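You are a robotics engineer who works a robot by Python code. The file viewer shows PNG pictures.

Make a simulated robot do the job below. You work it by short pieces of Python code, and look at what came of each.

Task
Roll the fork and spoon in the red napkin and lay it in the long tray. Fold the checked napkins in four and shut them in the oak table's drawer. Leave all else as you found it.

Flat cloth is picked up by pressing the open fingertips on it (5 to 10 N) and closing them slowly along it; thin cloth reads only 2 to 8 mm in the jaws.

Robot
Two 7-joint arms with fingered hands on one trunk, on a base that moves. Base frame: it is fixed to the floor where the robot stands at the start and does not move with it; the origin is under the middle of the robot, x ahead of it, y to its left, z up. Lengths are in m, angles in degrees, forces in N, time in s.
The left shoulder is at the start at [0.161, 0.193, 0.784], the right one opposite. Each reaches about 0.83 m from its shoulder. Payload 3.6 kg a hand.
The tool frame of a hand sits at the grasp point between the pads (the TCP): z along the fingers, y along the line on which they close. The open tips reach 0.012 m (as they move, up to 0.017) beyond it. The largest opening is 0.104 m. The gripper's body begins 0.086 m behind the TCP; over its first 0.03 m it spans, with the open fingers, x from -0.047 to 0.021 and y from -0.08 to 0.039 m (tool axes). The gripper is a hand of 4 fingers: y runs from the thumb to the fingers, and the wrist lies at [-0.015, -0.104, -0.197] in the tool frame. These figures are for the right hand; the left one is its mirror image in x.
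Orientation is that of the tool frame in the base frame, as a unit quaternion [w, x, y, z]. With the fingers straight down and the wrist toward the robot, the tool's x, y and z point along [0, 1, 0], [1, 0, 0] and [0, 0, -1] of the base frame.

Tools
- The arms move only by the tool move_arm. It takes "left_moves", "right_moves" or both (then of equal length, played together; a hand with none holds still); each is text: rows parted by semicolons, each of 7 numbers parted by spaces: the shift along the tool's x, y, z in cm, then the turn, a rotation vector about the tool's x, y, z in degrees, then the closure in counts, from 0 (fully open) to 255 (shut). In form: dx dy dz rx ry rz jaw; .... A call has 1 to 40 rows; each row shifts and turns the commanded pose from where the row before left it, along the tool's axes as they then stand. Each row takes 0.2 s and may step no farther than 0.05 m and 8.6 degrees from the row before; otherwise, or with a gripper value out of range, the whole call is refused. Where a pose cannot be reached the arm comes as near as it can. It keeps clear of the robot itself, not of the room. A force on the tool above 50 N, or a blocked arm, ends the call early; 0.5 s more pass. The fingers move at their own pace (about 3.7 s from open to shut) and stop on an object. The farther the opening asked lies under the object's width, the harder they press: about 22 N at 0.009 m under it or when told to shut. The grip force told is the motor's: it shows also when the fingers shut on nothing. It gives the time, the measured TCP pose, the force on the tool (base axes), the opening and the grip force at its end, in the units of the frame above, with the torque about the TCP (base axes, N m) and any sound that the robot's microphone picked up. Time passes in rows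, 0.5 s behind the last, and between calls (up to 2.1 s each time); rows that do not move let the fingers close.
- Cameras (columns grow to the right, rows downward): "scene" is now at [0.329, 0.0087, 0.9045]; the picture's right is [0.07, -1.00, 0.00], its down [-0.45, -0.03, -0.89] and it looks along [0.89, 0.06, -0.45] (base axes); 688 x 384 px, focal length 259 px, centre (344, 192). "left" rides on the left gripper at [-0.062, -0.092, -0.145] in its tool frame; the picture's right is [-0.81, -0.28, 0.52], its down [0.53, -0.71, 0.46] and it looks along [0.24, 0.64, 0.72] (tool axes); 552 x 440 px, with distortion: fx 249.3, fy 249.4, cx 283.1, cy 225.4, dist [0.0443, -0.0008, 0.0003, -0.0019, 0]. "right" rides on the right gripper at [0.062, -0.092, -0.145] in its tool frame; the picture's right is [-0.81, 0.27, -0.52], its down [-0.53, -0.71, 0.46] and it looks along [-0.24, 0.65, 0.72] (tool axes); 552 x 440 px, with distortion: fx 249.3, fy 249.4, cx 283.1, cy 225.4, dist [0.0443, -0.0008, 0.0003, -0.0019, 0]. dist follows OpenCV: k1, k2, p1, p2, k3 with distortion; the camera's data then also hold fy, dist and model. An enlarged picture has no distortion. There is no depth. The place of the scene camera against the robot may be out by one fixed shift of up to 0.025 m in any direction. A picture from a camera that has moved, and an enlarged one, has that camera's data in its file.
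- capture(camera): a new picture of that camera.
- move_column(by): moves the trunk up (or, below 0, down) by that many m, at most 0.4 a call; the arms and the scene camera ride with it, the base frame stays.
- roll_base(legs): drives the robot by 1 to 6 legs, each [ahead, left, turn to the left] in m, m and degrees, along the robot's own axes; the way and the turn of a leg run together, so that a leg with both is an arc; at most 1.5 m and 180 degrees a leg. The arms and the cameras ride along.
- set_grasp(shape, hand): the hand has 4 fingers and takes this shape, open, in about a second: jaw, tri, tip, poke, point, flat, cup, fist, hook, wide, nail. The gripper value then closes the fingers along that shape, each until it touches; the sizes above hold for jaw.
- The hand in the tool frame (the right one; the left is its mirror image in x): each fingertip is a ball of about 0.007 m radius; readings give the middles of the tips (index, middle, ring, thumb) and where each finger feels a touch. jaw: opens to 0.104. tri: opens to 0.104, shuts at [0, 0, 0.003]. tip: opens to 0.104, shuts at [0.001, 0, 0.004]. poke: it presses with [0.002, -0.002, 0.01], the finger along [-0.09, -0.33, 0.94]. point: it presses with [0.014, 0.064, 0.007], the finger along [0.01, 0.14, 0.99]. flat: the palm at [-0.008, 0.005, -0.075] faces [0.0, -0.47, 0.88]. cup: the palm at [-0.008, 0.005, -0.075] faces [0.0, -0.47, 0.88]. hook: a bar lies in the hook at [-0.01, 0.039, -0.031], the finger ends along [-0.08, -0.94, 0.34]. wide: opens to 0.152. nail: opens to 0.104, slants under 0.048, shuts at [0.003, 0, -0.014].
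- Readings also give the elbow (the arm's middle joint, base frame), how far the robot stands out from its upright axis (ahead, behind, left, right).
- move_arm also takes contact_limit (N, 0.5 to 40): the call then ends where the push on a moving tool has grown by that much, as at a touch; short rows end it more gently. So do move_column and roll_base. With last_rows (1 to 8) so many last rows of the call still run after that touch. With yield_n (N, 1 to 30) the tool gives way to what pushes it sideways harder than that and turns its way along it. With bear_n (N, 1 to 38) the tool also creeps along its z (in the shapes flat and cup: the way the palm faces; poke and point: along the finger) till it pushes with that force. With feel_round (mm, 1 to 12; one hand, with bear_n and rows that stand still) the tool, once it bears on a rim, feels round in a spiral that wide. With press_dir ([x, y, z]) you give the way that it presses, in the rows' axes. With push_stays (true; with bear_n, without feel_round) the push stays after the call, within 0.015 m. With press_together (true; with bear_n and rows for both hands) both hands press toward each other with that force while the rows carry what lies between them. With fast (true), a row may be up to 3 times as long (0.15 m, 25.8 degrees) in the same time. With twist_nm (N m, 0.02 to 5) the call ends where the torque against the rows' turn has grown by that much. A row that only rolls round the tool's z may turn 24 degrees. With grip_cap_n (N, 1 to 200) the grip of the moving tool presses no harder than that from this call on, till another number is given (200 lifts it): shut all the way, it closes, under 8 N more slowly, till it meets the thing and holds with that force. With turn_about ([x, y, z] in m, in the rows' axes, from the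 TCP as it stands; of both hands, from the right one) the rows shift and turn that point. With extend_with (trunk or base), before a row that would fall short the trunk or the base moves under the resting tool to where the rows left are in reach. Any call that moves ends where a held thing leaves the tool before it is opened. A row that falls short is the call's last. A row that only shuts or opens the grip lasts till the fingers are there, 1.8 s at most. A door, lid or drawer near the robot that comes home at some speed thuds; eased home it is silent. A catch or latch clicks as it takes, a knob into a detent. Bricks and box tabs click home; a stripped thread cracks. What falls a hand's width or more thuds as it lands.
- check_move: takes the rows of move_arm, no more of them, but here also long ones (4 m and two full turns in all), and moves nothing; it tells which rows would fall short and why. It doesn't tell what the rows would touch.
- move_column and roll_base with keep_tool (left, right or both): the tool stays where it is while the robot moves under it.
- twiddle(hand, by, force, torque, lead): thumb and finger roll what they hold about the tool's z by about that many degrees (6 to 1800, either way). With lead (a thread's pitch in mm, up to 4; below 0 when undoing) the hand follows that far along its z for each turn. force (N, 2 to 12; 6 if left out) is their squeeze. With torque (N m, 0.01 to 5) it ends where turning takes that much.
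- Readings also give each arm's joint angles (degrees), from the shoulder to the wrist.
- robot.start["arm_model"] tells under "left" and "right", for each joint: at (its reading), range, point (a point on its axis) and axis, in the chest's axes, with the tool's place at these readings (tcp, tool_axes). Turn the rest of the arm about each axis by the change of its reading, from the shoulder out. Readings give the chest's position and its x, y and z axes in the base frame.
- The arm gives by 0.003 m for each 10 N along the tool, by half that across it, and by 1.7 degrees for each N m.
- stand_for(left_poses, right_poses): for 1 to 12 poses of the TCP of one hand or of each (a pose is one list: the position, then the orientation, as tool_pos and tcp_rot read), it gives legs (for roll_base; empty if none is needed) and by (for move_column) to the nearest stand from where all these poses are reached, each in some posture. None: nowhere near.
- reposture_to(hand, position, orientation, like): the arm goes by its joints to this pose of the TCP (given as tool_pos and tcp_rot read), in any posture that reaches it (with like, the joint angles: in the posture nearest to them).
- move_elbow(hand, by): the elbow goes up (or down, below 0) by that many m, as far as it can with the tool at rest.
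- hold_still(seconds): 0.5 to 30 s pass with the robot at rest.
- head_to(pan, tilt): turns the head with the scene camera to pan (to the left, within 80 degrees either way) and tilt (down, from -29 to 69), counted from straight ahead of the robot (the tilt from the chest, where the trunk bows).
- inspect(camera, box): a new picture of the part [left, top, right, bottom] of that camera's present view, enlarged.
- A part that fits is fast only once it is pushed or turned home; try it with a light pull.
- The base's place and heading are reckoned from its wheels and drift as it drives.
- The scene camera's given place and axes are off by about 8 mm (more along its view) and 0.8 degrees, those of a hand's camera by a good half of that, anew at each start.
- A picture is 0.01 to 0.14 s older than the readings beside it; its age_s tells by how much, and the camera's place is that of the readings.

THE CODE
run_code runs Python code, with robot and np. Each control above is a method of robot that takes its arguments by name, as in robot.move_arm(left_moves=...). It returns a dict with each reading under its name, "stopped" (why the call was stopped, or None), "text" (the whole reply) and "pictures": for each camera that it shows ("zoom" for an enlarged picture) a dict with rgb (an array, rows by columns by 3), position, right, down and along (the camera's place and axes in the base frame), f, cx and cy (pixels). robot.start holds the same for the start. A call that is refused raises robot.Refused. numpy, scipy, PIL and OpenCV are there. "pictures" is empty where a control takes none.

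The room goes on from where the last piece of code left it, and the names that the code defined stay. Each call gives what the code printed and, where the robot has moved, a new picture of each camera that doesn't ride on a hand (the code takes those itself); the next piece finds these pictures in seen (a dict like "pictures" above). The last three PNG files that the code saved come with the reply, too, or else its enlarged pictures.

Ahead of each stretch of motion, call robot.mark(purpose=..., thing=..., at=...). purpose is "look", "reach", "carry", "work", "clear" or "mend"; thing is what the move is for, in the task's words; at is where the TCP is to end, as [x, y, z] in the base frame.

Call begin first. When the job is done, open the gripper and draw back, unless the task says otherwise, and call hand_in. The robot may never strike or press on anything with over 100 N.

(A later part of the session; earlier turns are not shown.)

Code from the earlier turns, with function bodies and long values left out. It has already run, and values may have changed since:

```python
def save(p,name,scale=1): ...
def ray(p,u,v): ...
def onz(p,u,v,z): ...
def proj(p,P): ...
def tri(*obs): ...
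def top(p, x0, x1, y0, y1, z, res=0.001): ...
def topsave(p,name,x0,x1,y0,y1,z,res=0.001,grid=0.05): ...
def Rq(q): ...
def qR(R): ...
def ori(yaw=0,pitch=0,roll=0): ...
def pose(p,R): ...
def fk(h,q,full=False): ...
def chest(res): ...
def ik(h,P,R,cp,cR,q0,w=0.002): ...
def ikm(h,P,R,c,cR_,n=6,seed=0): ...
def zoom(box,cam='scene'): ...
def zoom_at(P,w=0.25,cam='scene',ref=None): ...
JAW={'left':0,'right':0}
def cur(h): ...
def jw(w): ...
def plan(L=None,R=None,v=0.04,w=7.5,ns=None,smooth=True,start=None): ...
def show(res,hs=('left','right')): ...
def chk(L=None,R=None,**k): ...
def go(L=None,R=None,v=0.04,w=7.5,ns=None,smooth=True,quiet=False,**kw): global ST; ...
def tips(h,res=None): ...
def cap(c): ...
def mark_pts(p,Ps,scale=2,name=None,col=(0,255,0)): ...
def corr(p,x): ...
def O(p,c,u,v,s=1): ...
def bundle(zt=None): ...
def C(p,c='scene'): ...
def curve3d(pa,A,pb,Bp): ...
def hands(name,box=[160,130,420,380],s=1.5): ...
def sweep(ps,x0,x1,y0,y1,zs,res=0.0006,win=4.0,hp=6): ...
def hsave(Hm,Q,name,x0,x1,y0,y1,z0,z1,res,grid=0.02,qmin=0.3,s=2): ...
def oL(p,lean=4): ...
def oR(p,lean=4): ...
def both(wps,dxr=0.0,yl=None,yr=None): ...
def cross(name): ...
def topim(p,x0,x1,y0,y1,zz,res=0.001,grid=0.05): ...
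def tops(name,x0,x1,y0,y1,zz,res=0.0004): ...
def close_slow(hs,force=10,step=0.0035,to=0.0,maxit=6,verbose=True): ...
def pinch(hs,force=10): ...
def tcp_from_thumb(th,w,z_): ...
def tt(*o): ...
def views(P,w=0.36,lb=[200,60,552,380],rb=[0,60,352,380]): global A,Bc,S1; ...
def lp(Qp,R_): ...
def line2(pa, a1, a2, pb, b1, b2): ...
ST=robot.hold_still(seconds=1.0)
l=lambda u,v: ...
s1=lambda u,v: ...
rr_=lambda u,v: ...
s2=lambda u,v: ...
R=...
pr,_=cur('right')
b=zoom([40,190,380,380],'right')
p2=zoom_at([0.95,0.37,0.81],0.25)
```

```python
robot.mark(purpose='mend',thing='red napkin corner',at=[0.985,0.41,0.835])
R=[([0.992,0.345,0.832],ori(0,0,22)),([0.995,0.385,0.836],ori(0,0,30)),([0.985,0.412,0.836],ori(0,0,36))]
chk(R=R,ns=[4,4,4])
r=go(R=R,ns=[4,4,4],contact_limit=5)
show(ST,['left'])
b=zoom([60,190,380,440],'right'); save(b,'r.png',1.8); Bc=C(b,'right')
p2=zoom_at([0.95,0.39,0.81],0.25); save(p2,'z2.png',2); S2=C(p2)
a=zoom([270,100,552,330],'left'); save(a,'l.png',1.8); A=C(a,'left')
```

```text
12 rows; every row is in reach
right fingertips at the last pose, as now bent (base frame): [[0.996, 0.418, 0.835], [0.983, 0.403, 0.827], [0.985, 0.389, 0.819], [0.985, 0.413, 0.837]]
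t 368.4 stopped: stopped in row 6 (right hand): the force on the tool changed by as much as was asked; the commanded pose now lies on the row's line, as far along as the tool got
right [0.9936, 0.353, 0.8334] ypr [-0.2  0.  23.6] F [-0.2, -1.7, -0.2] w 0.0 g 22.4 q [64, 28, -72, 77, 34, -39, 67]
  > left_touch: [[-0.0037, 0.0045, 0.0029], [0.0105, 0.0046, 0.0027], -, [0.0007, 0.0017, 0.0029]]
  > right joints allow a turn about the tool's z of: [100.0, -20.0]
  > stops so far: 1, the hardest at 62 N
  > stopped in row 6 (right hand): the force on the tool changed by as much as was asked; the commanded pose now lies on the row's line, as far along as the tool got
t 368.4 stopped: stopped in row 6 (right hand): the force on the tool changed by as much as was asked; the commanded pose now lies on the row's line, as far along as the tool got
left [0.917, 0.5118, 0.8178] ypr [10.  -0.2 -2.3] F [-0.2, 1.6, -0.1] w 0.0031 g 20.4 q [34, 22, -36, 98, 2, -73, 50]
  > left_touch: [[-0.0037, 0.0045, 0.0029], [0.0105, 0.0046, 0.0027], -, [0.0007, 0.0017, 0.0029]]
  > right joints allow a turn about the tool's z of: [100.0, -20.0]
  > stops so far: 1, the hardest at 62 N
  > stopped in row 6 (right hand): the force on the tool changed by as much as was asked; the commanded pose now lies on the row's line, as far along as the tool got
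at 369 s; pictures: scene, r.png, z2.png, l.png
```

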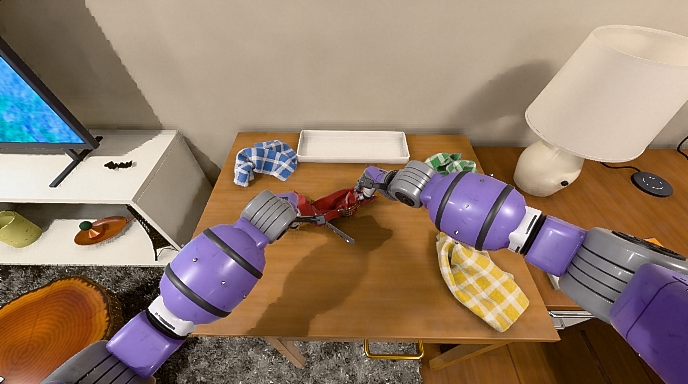

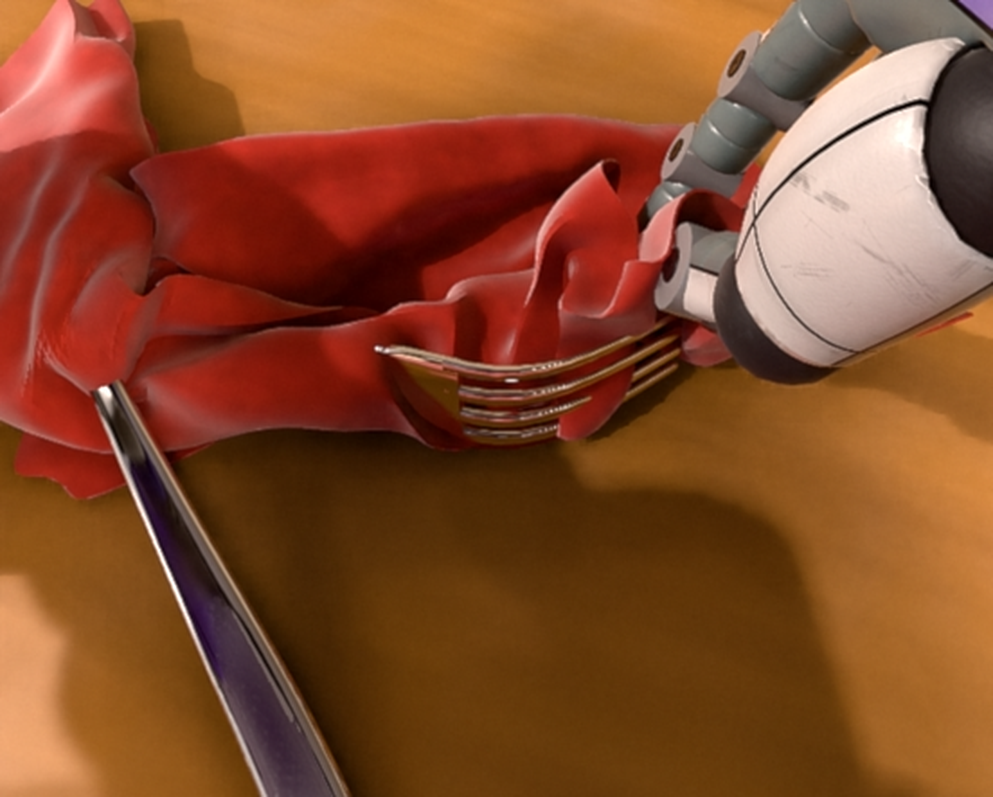

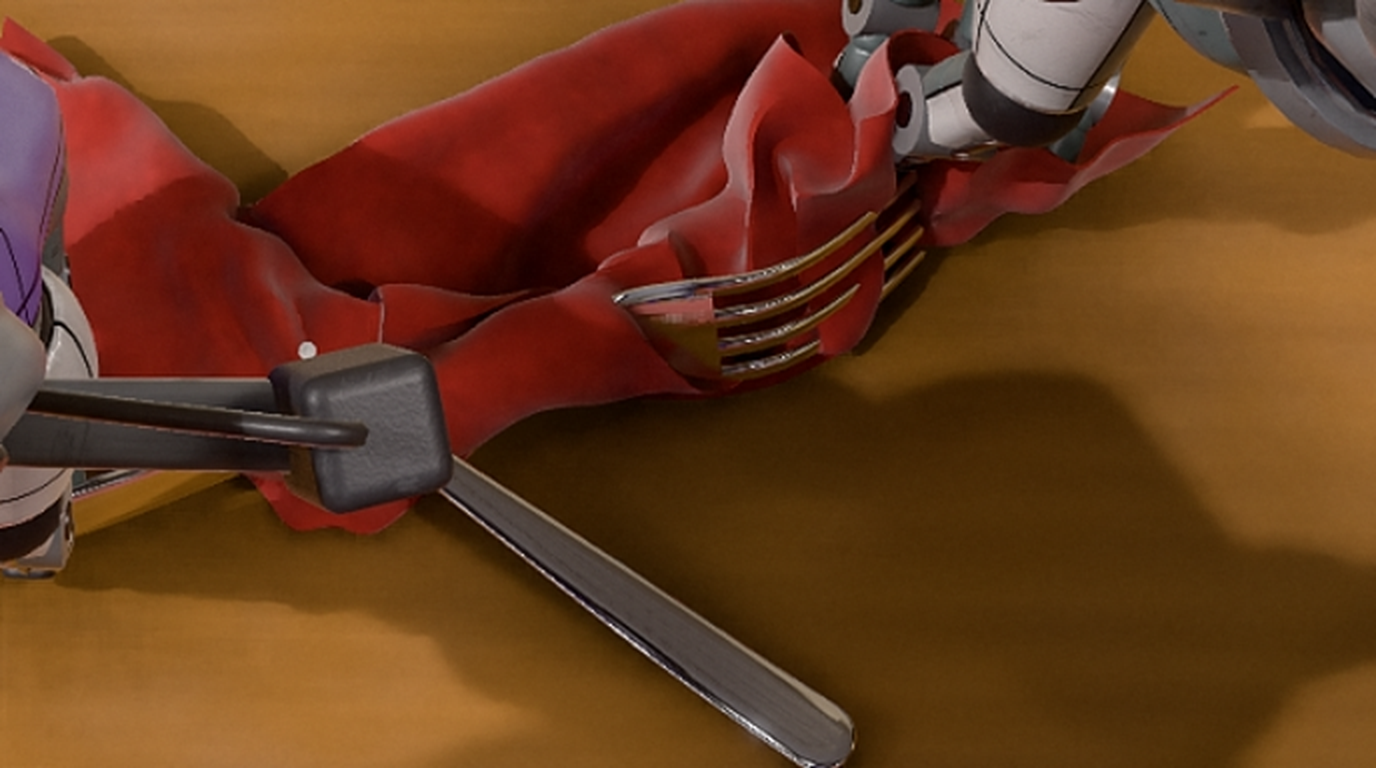

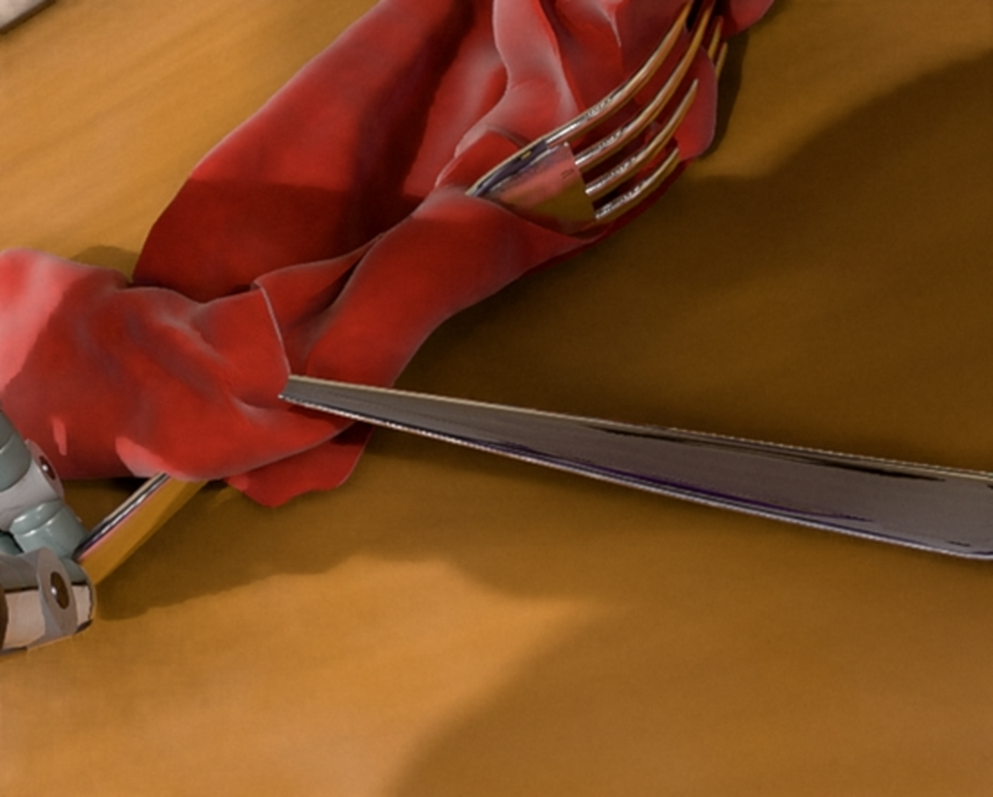

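```python
pl,rl=cur('left'); pr,_=cur('right')
L=[(pl+[-0.002,0.002,-0.001],ori(3,0,-2)),(pl+[-0.002,0.0,-0.001],ori(2,0,-2)),(pl+[-0.002,-0.002,-0.001],ori(2,0,-2))]
R=[(pr+[0.002,0.003,0.004],ori(0,0,26)),(pr+[-0.005,0.024,0.002],ori(0,0,31)),(pr+[-0.016,0.045,-0.002],ori(0,0,36))]
chk(L=L,R=R,ns=[3,4,4])
r=go(L=L,R=R,ns=[3,4,4],contact_limit=6)
b=zoom([60,190,380,440],'right'); save(b,'r.png',1.8); Bc=C(b,'right')
p2=zoom_at([0.95,0.39,0.81],0.25); save(p2,'z2.png',2); S2=C(p2)
a=zoom([270,60,552,330],'left'); save(a,'l.png',1.8); A=C(a,'left')
```

```text
11 rows; every row is in reach
left fingertips at the last pose, as now bent (base frame): [[0.924, 0.507, 0.813], [0.924, 0.521, 0.812], [0.918, 0.537, 0.816], [0.912, 0.509, 0.816]]
right fingertips at the last pose, as now bent (base frame): [[0.988, 0.407, 0.832], [0.976, 0.391, 0.823], [0.977, 0.376, 0.815], [0.977, 0.4, 0.833]]
t 370.8 stopped: stopped in row 6 (left hand): the force on the tool changed by as much as was asked; the commanded pose now lies on the row's line, as far along as the tool got
left [0.9146, 0.5173, 0.816] ypr [ 2.9 -0.4 -1.6] F [-0.3, 3.2, -0.4] w 0.0034 g 20.4 q [34, 25, -37, 98, 7, -69, 44]
right [0.996, 0.3574, 0.8379] ypr [-0.1  0.3 28. ] F [0.2, -3.4, -0.3] w 0.0 g 21.3 q [63, 29, -71, 76, 37, -35, 65]
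  > left_touch: [[-0.0089, 0.0075, 0.0027], [0.0111, 0.003, 0.0031], -, [0.0011, 0.0017, 0.0017]]
  > right_touch: [-, [-0.0052, -0.0033, 0.0096], -, -]
  > left joints allow a turn about the tool's z of: [140.0, -140.0]
  > right joints allow a turn about the tool's z of: [100.0, -20.0]
  > stops so far: 1, the hardest at 62 N
  > stopped in row 6 (left hand): the force on the tool changed by as much as was asked; the commanded pose now lies on the row's line, as far along as the tool got
at 372 s; pictures: scene, r.png, z2.png, l.png
```

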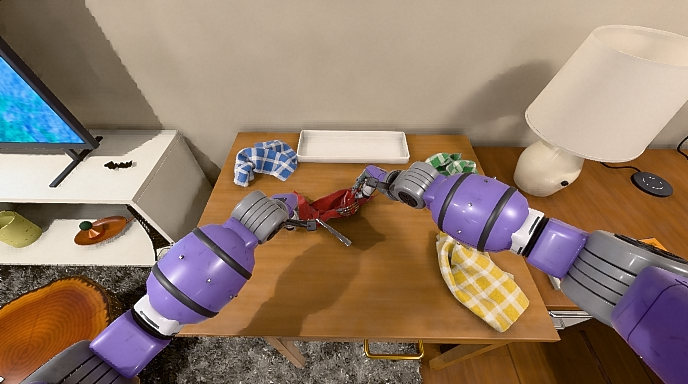

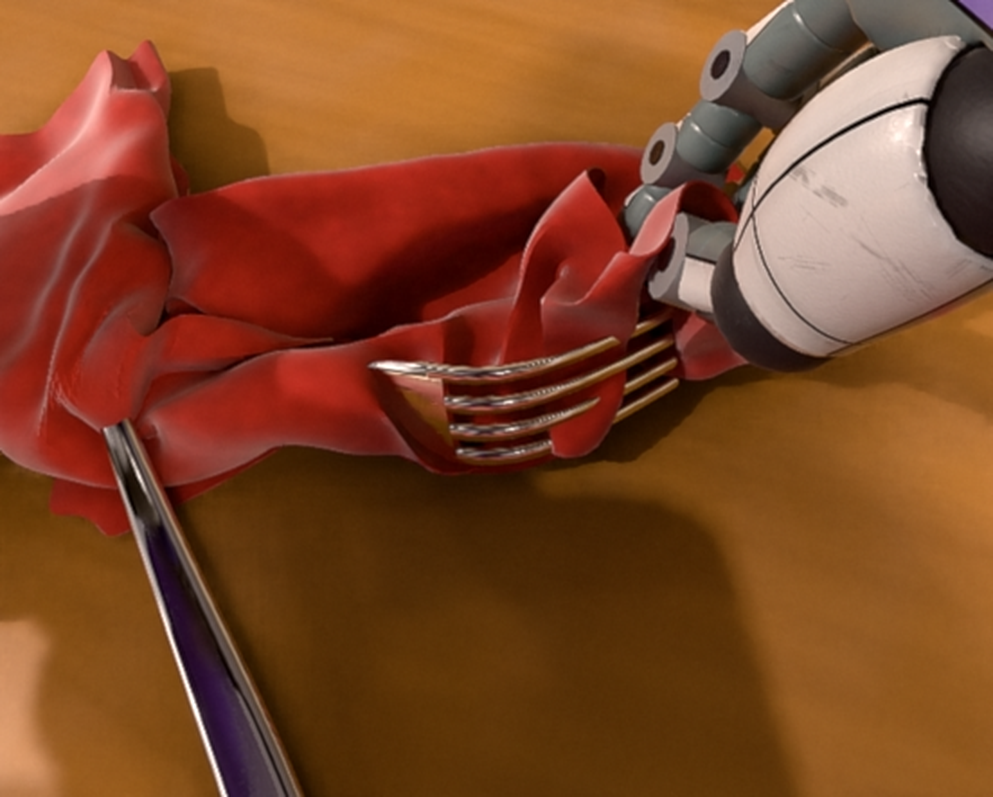

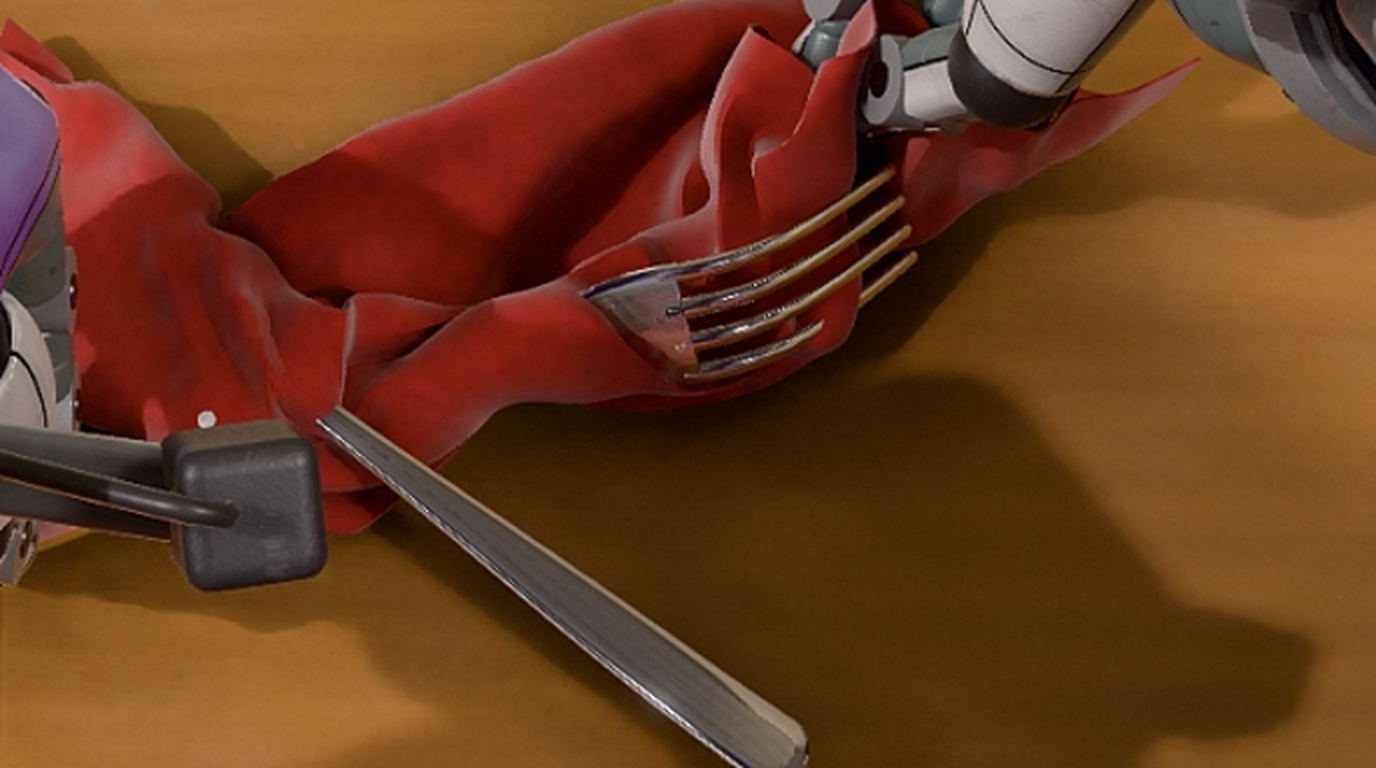

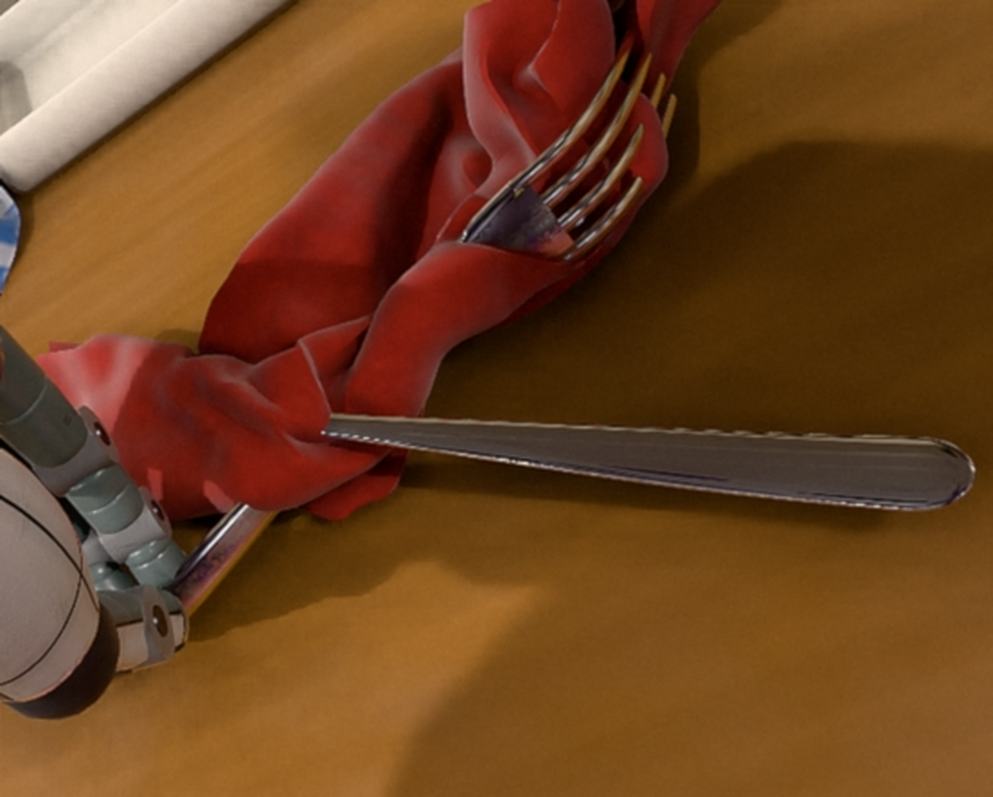

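```python
pr,_=cur('right')
robot.mark(purpose='mend',thing='fork',at=[0.965,0.375,0.87])
r=go(R=[(pr+[0,-0.004,0.001],None,jw(0.012)),(None,None,jw(0.026)),(pr+[0,-0.015,0.035],ori(0,0,24),jw(0.03)),([0.97,0.35,0.89],ori(10,0,20))],ns=[2,3,3,3],quiet=True)
ST=robot.set_grasp(shape='tip',hand='right'); JAW['right']=0
r=go(R=[([0.962,0.372,0.865],ori(20,0,15),jw(0.024))],ns=[13])
print(ST['right_fingertips']); show(ST,['left'])
b=zoom([130,210,380,420],'right'); save(b,'r.png',1.8); Bc=C(b,'right')
p2=zoom_at([0.95,0.39,0.81],0.25); save(p2,'z2.png',2); S2=C(p2)
a=zoom([300,60,552,300],'left'); save(a,'l.png',1.8); A=C(a,'left')
```

```text
t 379.6 stopped: None
right [0.9619, 0.3721, 0.8645] ypr [20.2 -0.2 15. ] F [-0.2, -0.7, -0.4] w 0.0242 g 0.0 q [72, 30, -79, 84, 48, -42, 45]
  > left_touch: [[-0.0066, 0.0047, 0.0024], [0.0119, 0.004, 0.0036], -, [-0.0017, 0.0009, 0.0017]]
  > right joints allow a turn about the tool's z of: [120.0, -20.0]
  > stops so far: 1, the hardest at 62 N
[[0.0009, 0.0176, 0.0034], [-0.0087, -0.0031, -0.0469], [-0.0246, -0.0076, -0.0549], [-0.0001, -0.0199, 0.0028]]
t 379.6 stopped: None
left [0.9148, 0.5161, 0.8162] ypr [ 2.8 -0.3 -1.7] F [-0.1, 0.1, 0.0] w 0.0038 g 20.2 q [34, 25, -37, 98, 7, -69, 44]
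  > left_touch: [[-0.0066, 0.0047, 0.0024], [0.0119, 0.004, 0.0036], -, [-0.0017, 0.0009, 0.0017]]
  > right joints allow a turn about the tool's z of: [120.0, -20.0]
  > stops so far: 1, the hardest at 62 N
at 380 s; pictures: scene, r.png, z2.png, l.png
```

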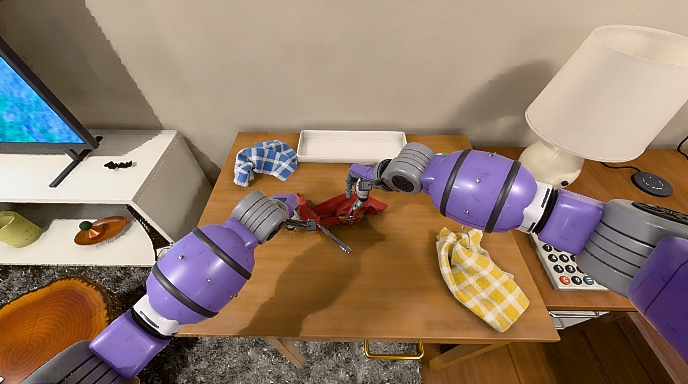

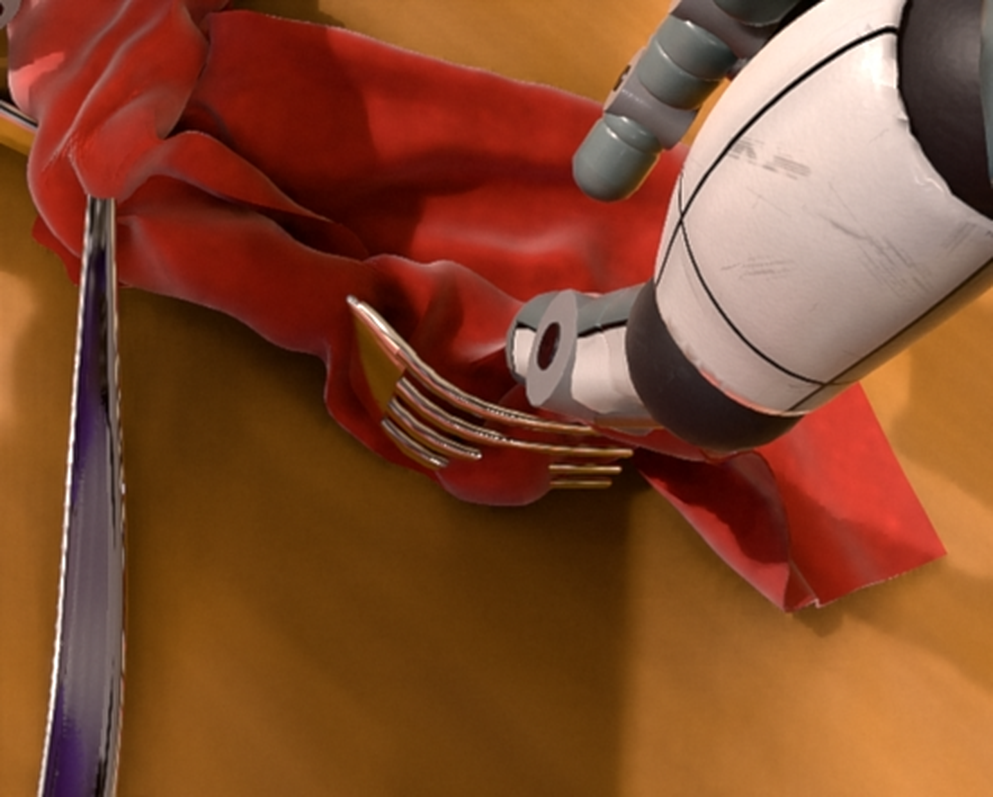

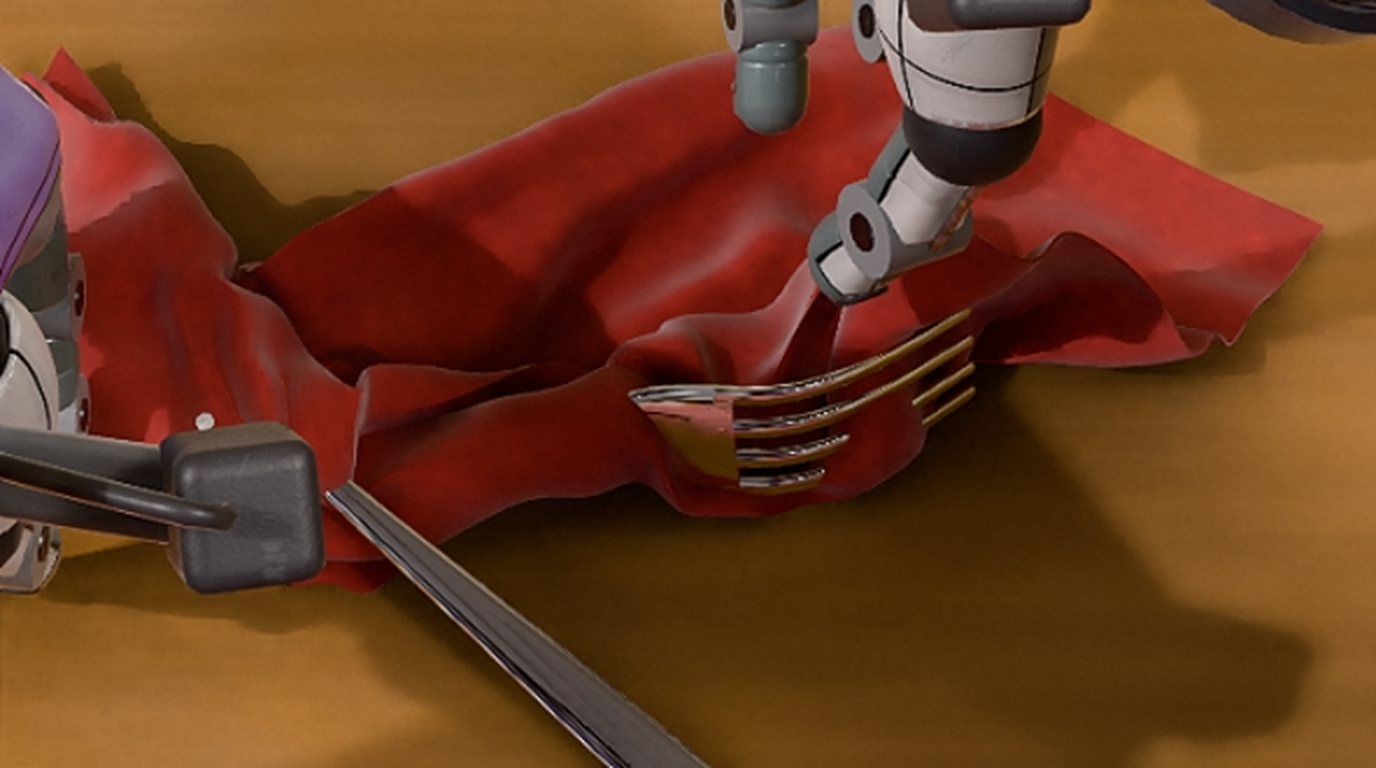

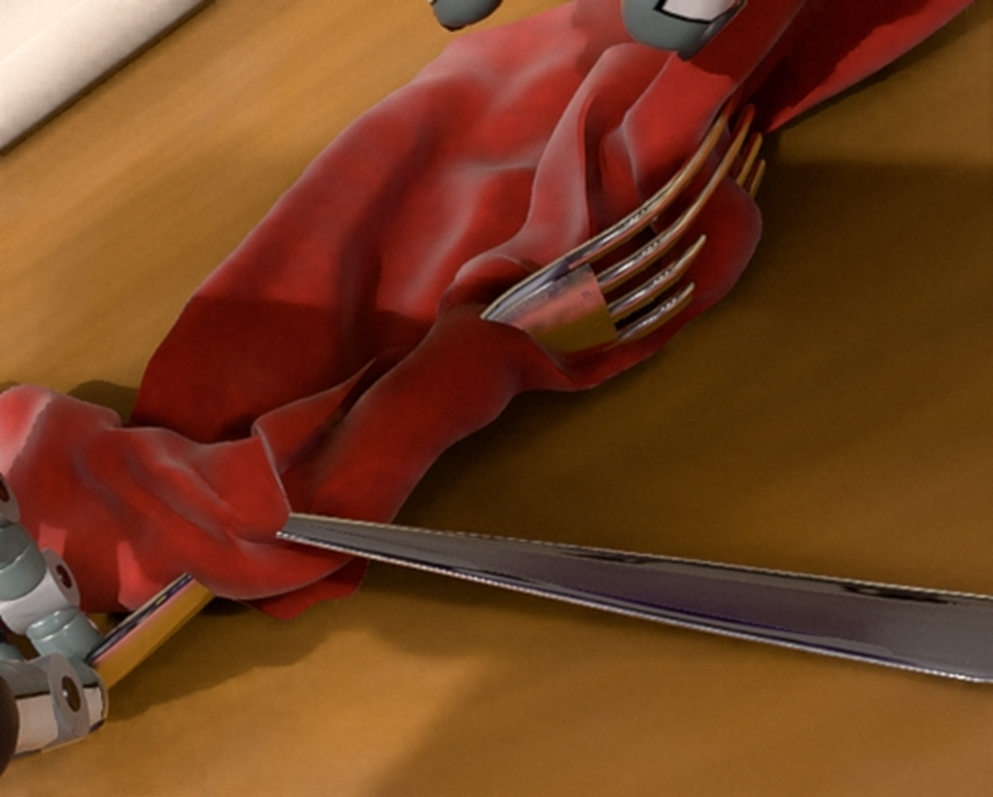

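```python
l=lambda u,v:(A,u/1.8,v/1.8); rr_=lambda u,v:(Bc,u/1.8,v/1.8); s2=lambda u,v:(S2,u/2,v/2)
print('root top',tt(rr_(405,373),l(590,265),s2(733,403)))
print('root bot',tt(rr_(381,425),l(618,338),s2(738,480)))
print('neck',tt(rr_(350,298),l(483,316),s2(630,395)))
print('tine1 tip',tt(l(735,100),s2(970,312)))
print('tine4 tip',tt(rr_(610,484),l(764,162),s2(975,391)))
print('tine3 entry',tt(rr_(480,457),l(704,238),s2(848,438)))
print('ridge',tt(rr_(445,262),l(490,255),s2(680,318)))
print('ridge2',tt(l(535,195),s2(765,308)))
```

```text
root top ([0.9357, 0.3859, 0.8238], [0.0008, 0.0004, 0.001])
root bot ([0.9301, 0.3847, 0.8071], [0.0008, 0.0004, 0.0011])
neck ([0.9399, 0.4047, 0.8213], [0.0003, 0.0002, 0.0005])
tine1 tip ([0.9617, 0.3414, 0.8155], [0.0011, 0.0011])
tine4 tip ([0.9534, 0.3399, 0.803], [0.0005, 0.0003, 0.0006])
tine3 entry ([0.9361, 0.3646, 0.8132], [0.0004, 0.0003, 0.0006])
ridge ([0.9588, 0.3954, 0.8182], [0.0017, 0.0027, 0.001])
ridge2 ([0.9614, 0.3805, 0.82], [0.0006, 0.0006])
at 380 s; pictures: none, as the robot has not moved
```

```python
robot.mark(purpose='mend',thing='fork',at=[0.9345,0.385,0.819])
Rg=ori(2,-14,16); zt=Rg.apply([0,0,1]); G=np.array([0.9345,0.3848,0.8185])
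R=[(G-0.03*zt,Rg,jw(0.018)),(G,Rg)]
chk(R=R,ns=[5,5])
r=go(R=R,ns=[5,5],contact_limit=4)
b=zoom([160,210,360,380],'right'); save(b,'r0.png',1.4)
r=go(R=[(None,None,255),(None,None)],ns=[1,2],smooth=False,grip_cap_n=15)
print(ST['right_fingertips']); show(ST,['left'])
b=zoom([160,210,360,380],'right'); save(b,'r.png',1.4); Bc=C(b,'right')
a=zoom([300,60,552,300],'left'); save(a,'l.png',1.6); A=C(a,'left')
```

```text
10 rows; every row is in reach
right fingertips at the last pose, as now bent (base frame): [[0.95, 0.386, 0.811], [0.942, 0.364, 0.861], [0.94, 0.346, 0.865], [0.914, 0.385, 0.821]]
t 382.7 stopped: None
right [0.9351, 0.3854, 0.8189] ypr [  2.2 -13.8  16.1] F [-0.3, -0.3, 0.0] w 0.0195 g 0.2 q [68, 23, -78, 79, 44, -55, 65]
  > left_touch: [[-0.0059, 0.0051, 0.0034], [0.0106, 0.0055, 0.0028], -, [0.0001, 0.0019, 0.0013]]
  > right joints allow a turn about the tool's z of: [80.0, -30.0]
  > stops so far: 1, the hardest at 62 N
t 384.6 stopped: None
right [0.9348, 0.3851, 0.8189] ypr [  2.1 -13.9  16.1] F [-0.6, -0.8, 0.4] w 0.0 g 15.0 q [68, 23, -78, 79, 44, -55, 65]
  > left_mean force: [0.24, 0.49, 0.03]
  > left_touch: [[-0.0055, 0.0049, 0.0021], [0.0109, 0.0044, 0.0021], -, [0.0002, 0.001, 0.0012]]
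  > right_mean force: [-0.4, -0.55, 0.08]
  > right_touch: [[0.0027, -0.0015, 0.0038], -, -, [0.0019, -0.0056, 0.0041]]
  > right joints allow a turn about the tool's z of: [80.0, -30.0]
  > stops so far: 1, the hardest at 62 N
[[0.0012, 0.0017, 0.0045], [-0.0084, -0.0039, -0.0535], [-0.025, -0.0069, -0.0619], [-0.0012, -0.0105, 0.0026]]
t 384.6 stopped: None
left [0.9148, 0.5163, 0.8163] ypr [ 2.7 -0.1 -1.7] F [0.2, 0.6, 0.1] w 0.0042 g 20.0 q [34, 25, -37, 98, 7, -68, 44]
  > left_mean force: [0.24, 0.49, 0.03]
  > left_touch: [[-0.0055, 0.0049, 0.0021], [0.0109, 0.0044, 0.0021], -, [0.0002, 0.001, 0.0012]]
  > right_mean force: [-0.4, -0.55, 0.08]
  > right_touch: [[0.0027, -0.0015, 0.0038], -, -, [0.0019, -0.0056, 0.0041]]
  > right joints allow a turn about the tool's z of: [80.0, -30.0]
  > stops so far: 1, the hardest at 62 N
at 385 s; pictures: scene, r0.png, r.png, l.png
```

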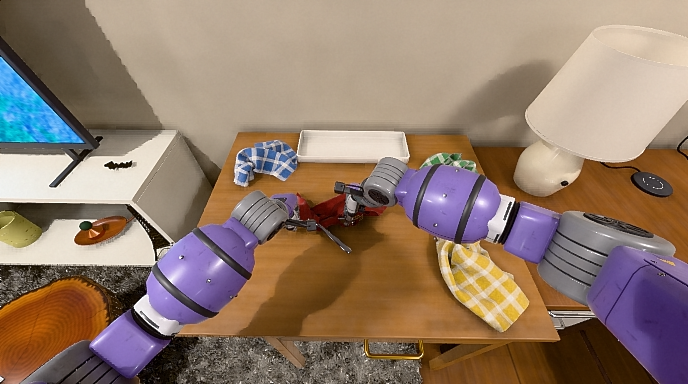

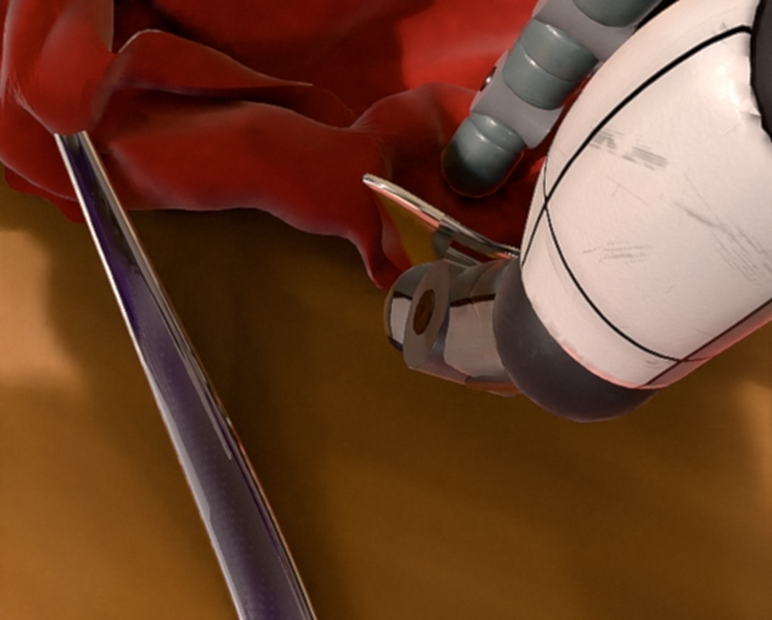

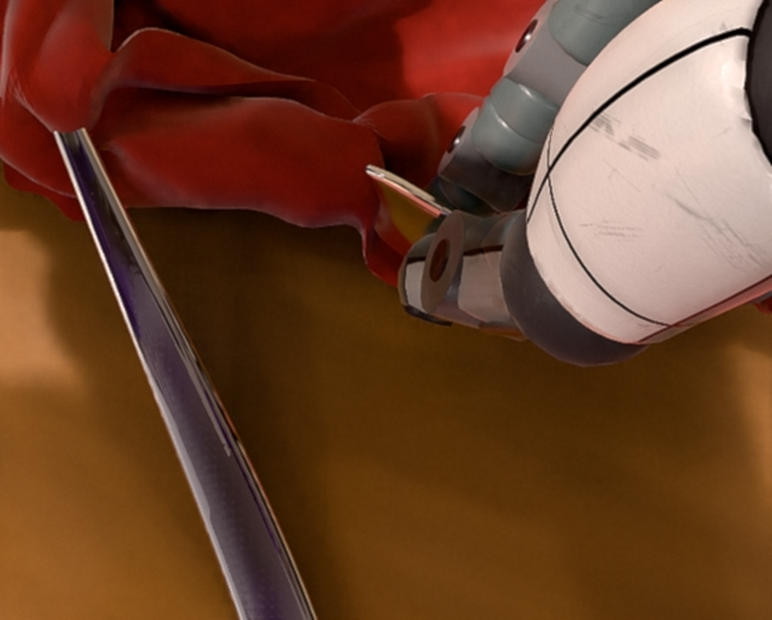

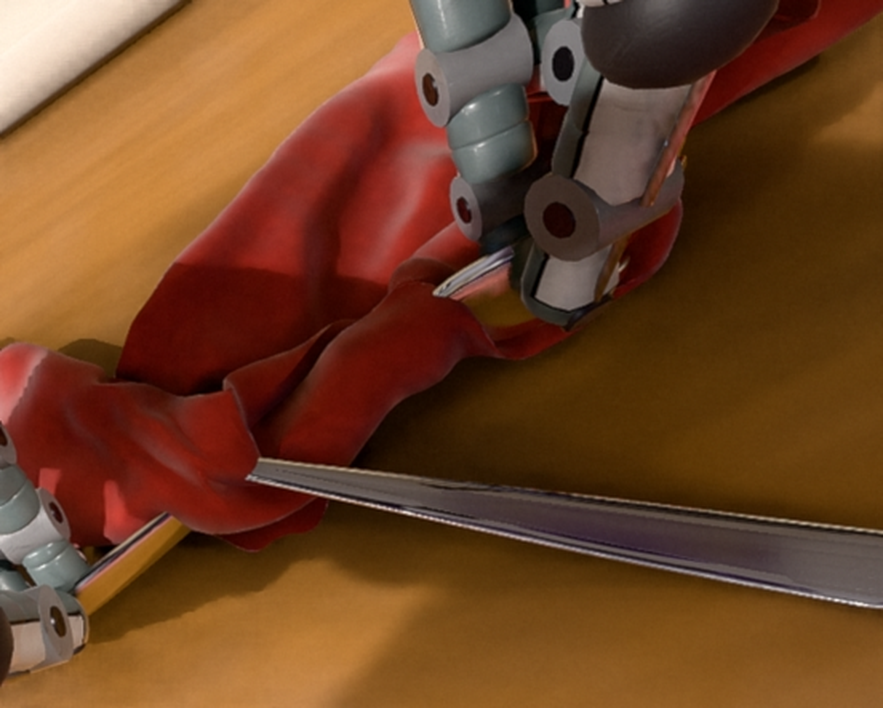

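```python
pl,rl=cur('left')
robot.mark(purpose='mend',thing='red napkin',at=[0.96,0.535,0.87])
r=go(L=[(None,None,jw(0.016))],ns=[1],quiet=True)
r=go(L=[(pl+[-0.002,0.006,0.025],None,jw(0.024)),([0.955,0.545,0.875],ori(0,0,-8),jw(0.044))],ns=[3,4],grip_cap_n=200)
a=zoom([200,150,480,400],'left'); save(a,'l.png',1.8); A=C(a,'left')
p2=zoom_at([0.96,0.48,0.81],0.25); save(p2,'z2.png',2); S2=C(p2)
b=zoom([0,100,220,330],'right'); save(b,'r.png',1.6); Bc=C(b,'right')
```

```text
t 388.0 stopped: None
left [0.9555, 0.5449, 0.8757] ypr [-0.4  0.2 -7.9] F [0.0, 0.1, 0.4] w 0.0441 g 0.1 q [40, 30, -31, 98, 24, -68, 35]
  > right_touch: [[0.002, -0.0021, 0.0038], -, -, [0.0006, -0.0052, 0.0038]]
  > left joints allow a turn about the tool's z of: [120.0, -140.0]
  > stops so far: 1, the hardest at 62 N
at 388 s; pictures: scene, l.png, z2.png, r.png
```

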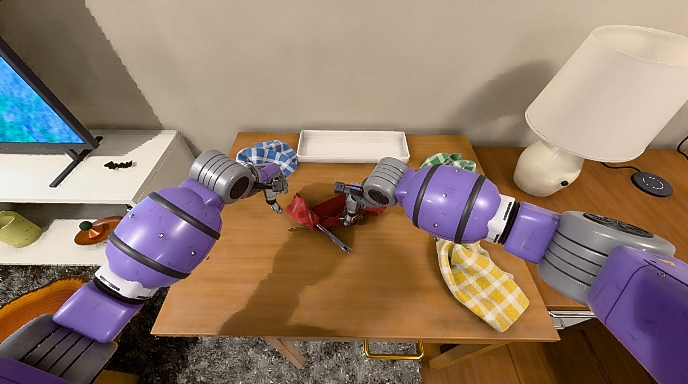

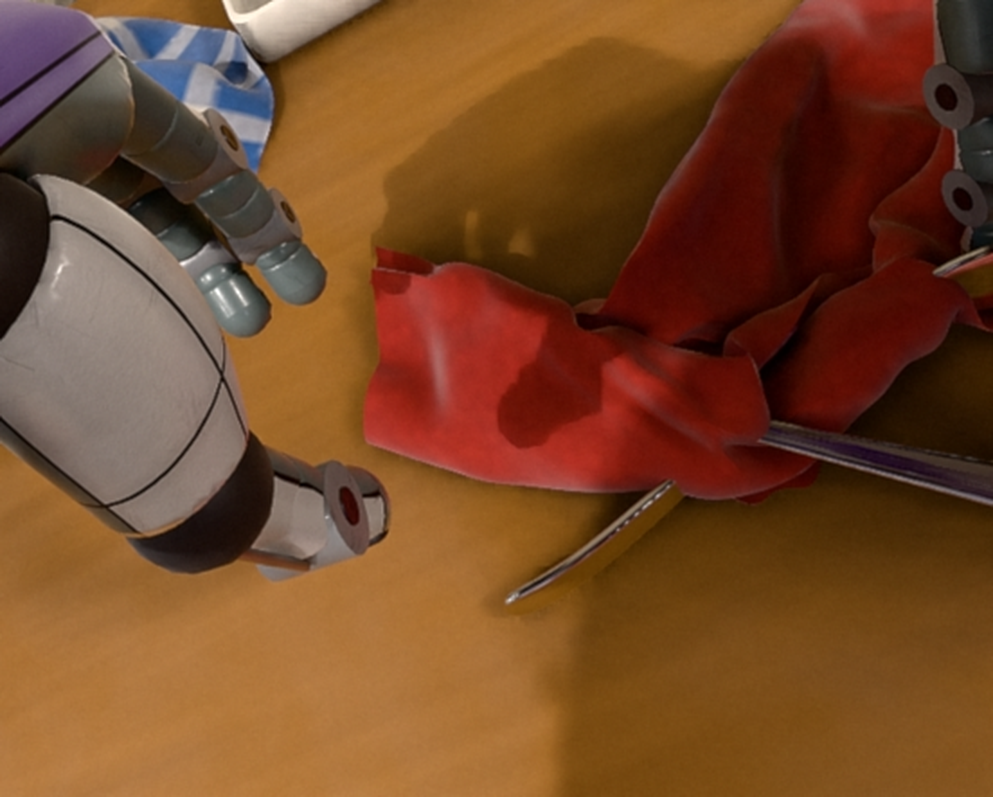

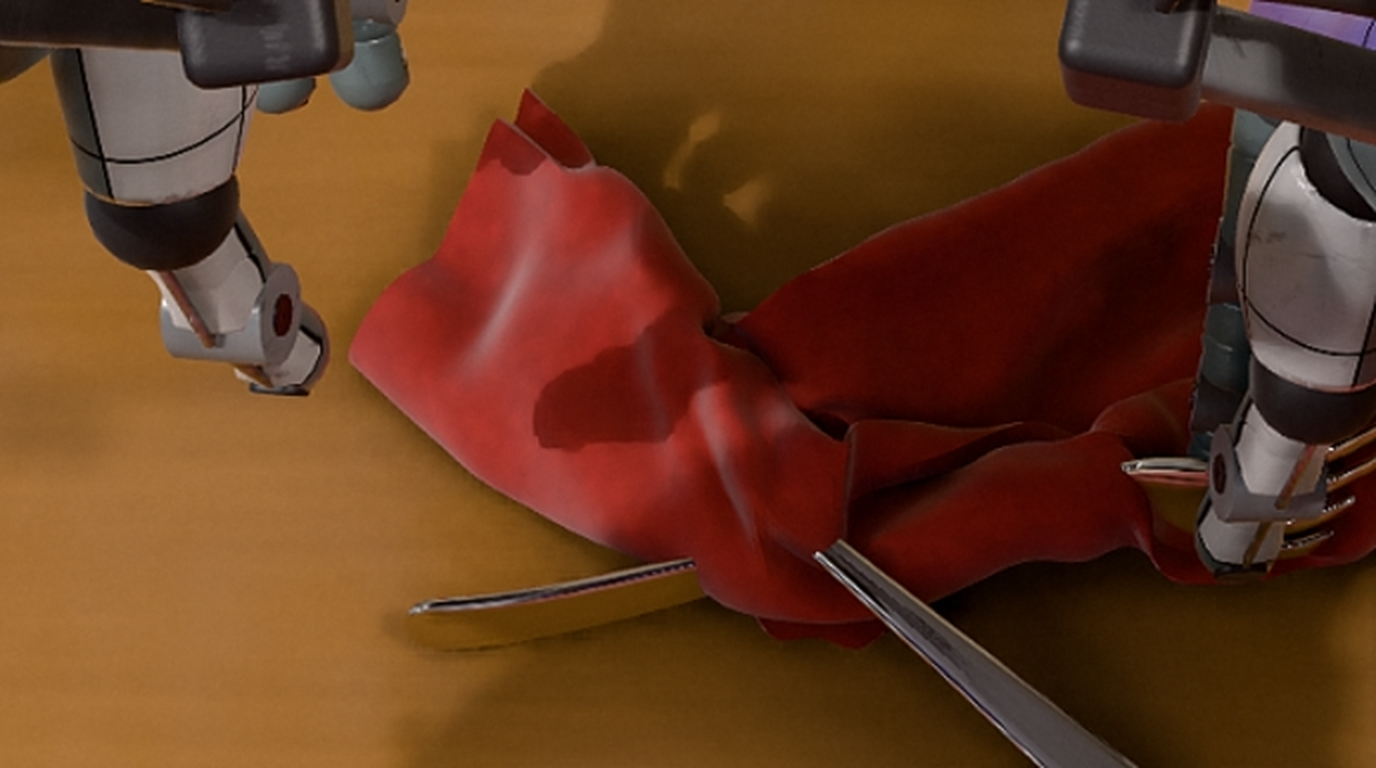

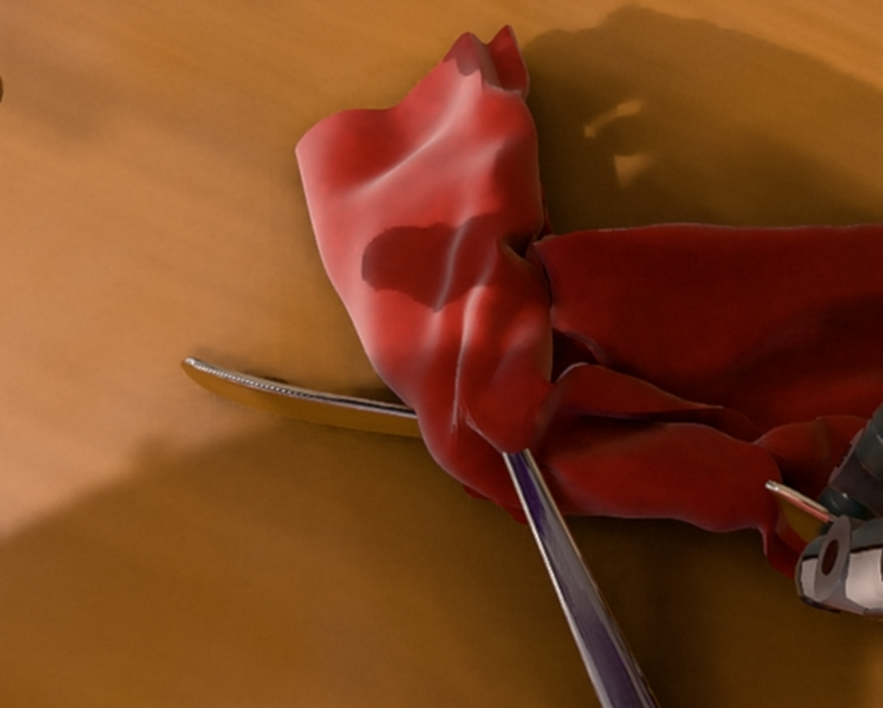

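```python
rr_=lambda u,v:(Bc,u/1.6,v/1.6)
print('fold end',tt(l(366,441),s2(350,357),rr_(296,150)))
print('dent',tt(l(379,366),s2(435,260),rr_(395,107)))
print('corner',tt(l(373,271),s2(498,119),rr_(466,32)))
print('corner2',tt(l(377,250),s2(528,88),rr_(508,26)))
print('H1',tt(l(675,482),s2(693,563),rr_(415,412)))
print('spoon hole',tt(l(765,432),s2(828,548),rr_(517,452)))
print('notch',tt(l(580,322),s2(708,328),rr_(505,245)))
print('fork end',tt(l(507,601),s2(412,610),rr_(186,362)))
```

```text
fold end ([0.9729, 0.5526, 0.802], [0.0006, 0.0003, 0.0005])
dent ([0.9951, 0.5396, 0.803], [0.0016, 0.0001, 0.0016])
corner ([1.0165, 0.5273, 0.8193], [0.0008, 0.0006, 0.0004])
corner2 ([1.0285, 0.5238, 0.8137], [0.0013, 0.0008, 0.0006])
H1 ([0.9208, 0.4818, 0.8126], [0.0006, 0.0005, 0.0006])
spoon hole ([0.9216, 0.4577, 0.8153], [0.0005, 0.0007, 0.0005])
notch ([0.9619, 0.4815, 0.8263], [0.0007, 0.0005, 0.0011])
fork end ([0.9128, 0.5314, 0.809], [0.0001, 0.0005, 0.0004])
at 388 s; pictures: none, as the robot has not moved
```

```python
robot.mark(purpose='mend',thing='red napkin',at=[0.977,0.536,0.815])
r=go(L=[([0.976,0.537,0.84],ori(-12,-0.5,-4),jw(0.032)),([0.977,0.5365,0.8165],None)],ns=[3,3],quiet=True)
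r=pinch(['left'],8)
pl,_=cur('left')
r=go(L=[(pl+[0,0,0.008],None)],ns=[3])
a=zoom([200,150,480,400],'left'); save(a,'l.png',1.8); A=C(a,'left')
```

```text
t 394.7 stopped: None
left [0.9778, 0.5346, 0.8107] ypr [-11.7   0.   -4.3] F [-1.1, 0.0, 9.6] w 0.0036 g 22.0 q [44, 26, -37, 80, 29, -54, 19]
  > left_mean force: [0.15, 0.16, 8.51]
  > left_touch: [[-0.0011, 0.0096, 0.0116], -, -, -]
  > right_mean force: [-0.04, -0.25, -0.16]
  > right_touch: [[0.0021, -0.0021, 0.0042], -, -, [0.0021, -0.0052, 0.0039]]
  > left joints allow a turn about the tool's z of: [70.0, -90.0]
  > stops so far: 1, the hardest at 62 N
[[-0.0054, 0.0084, 0.0025], [0.0114, 0.005, 0.0019], [0.0281, 0.0039, 0.0006], [0.0017, -0.0038, 0.001]]
t 395.8 stopped: None
left [0.9766, 0.5356, 0.8137] ypr [-11.7  -0.5  -4.2] F [0.4, 0.0, 0.2] w 0.0007 g 22.0 q [45, 26, -36, 81, 29, -55, 19]
  > right_touch: [[0.0023, -0.002, 0.0034], -, -, [0.0016, -0.0049, 0.0042]]
  > left joints allow a turn about the tool's z of: [70.0, -110.0]
  > stops so far: 1, the hardest at 62 N
at 396 s; pictures: scene, l.png
```

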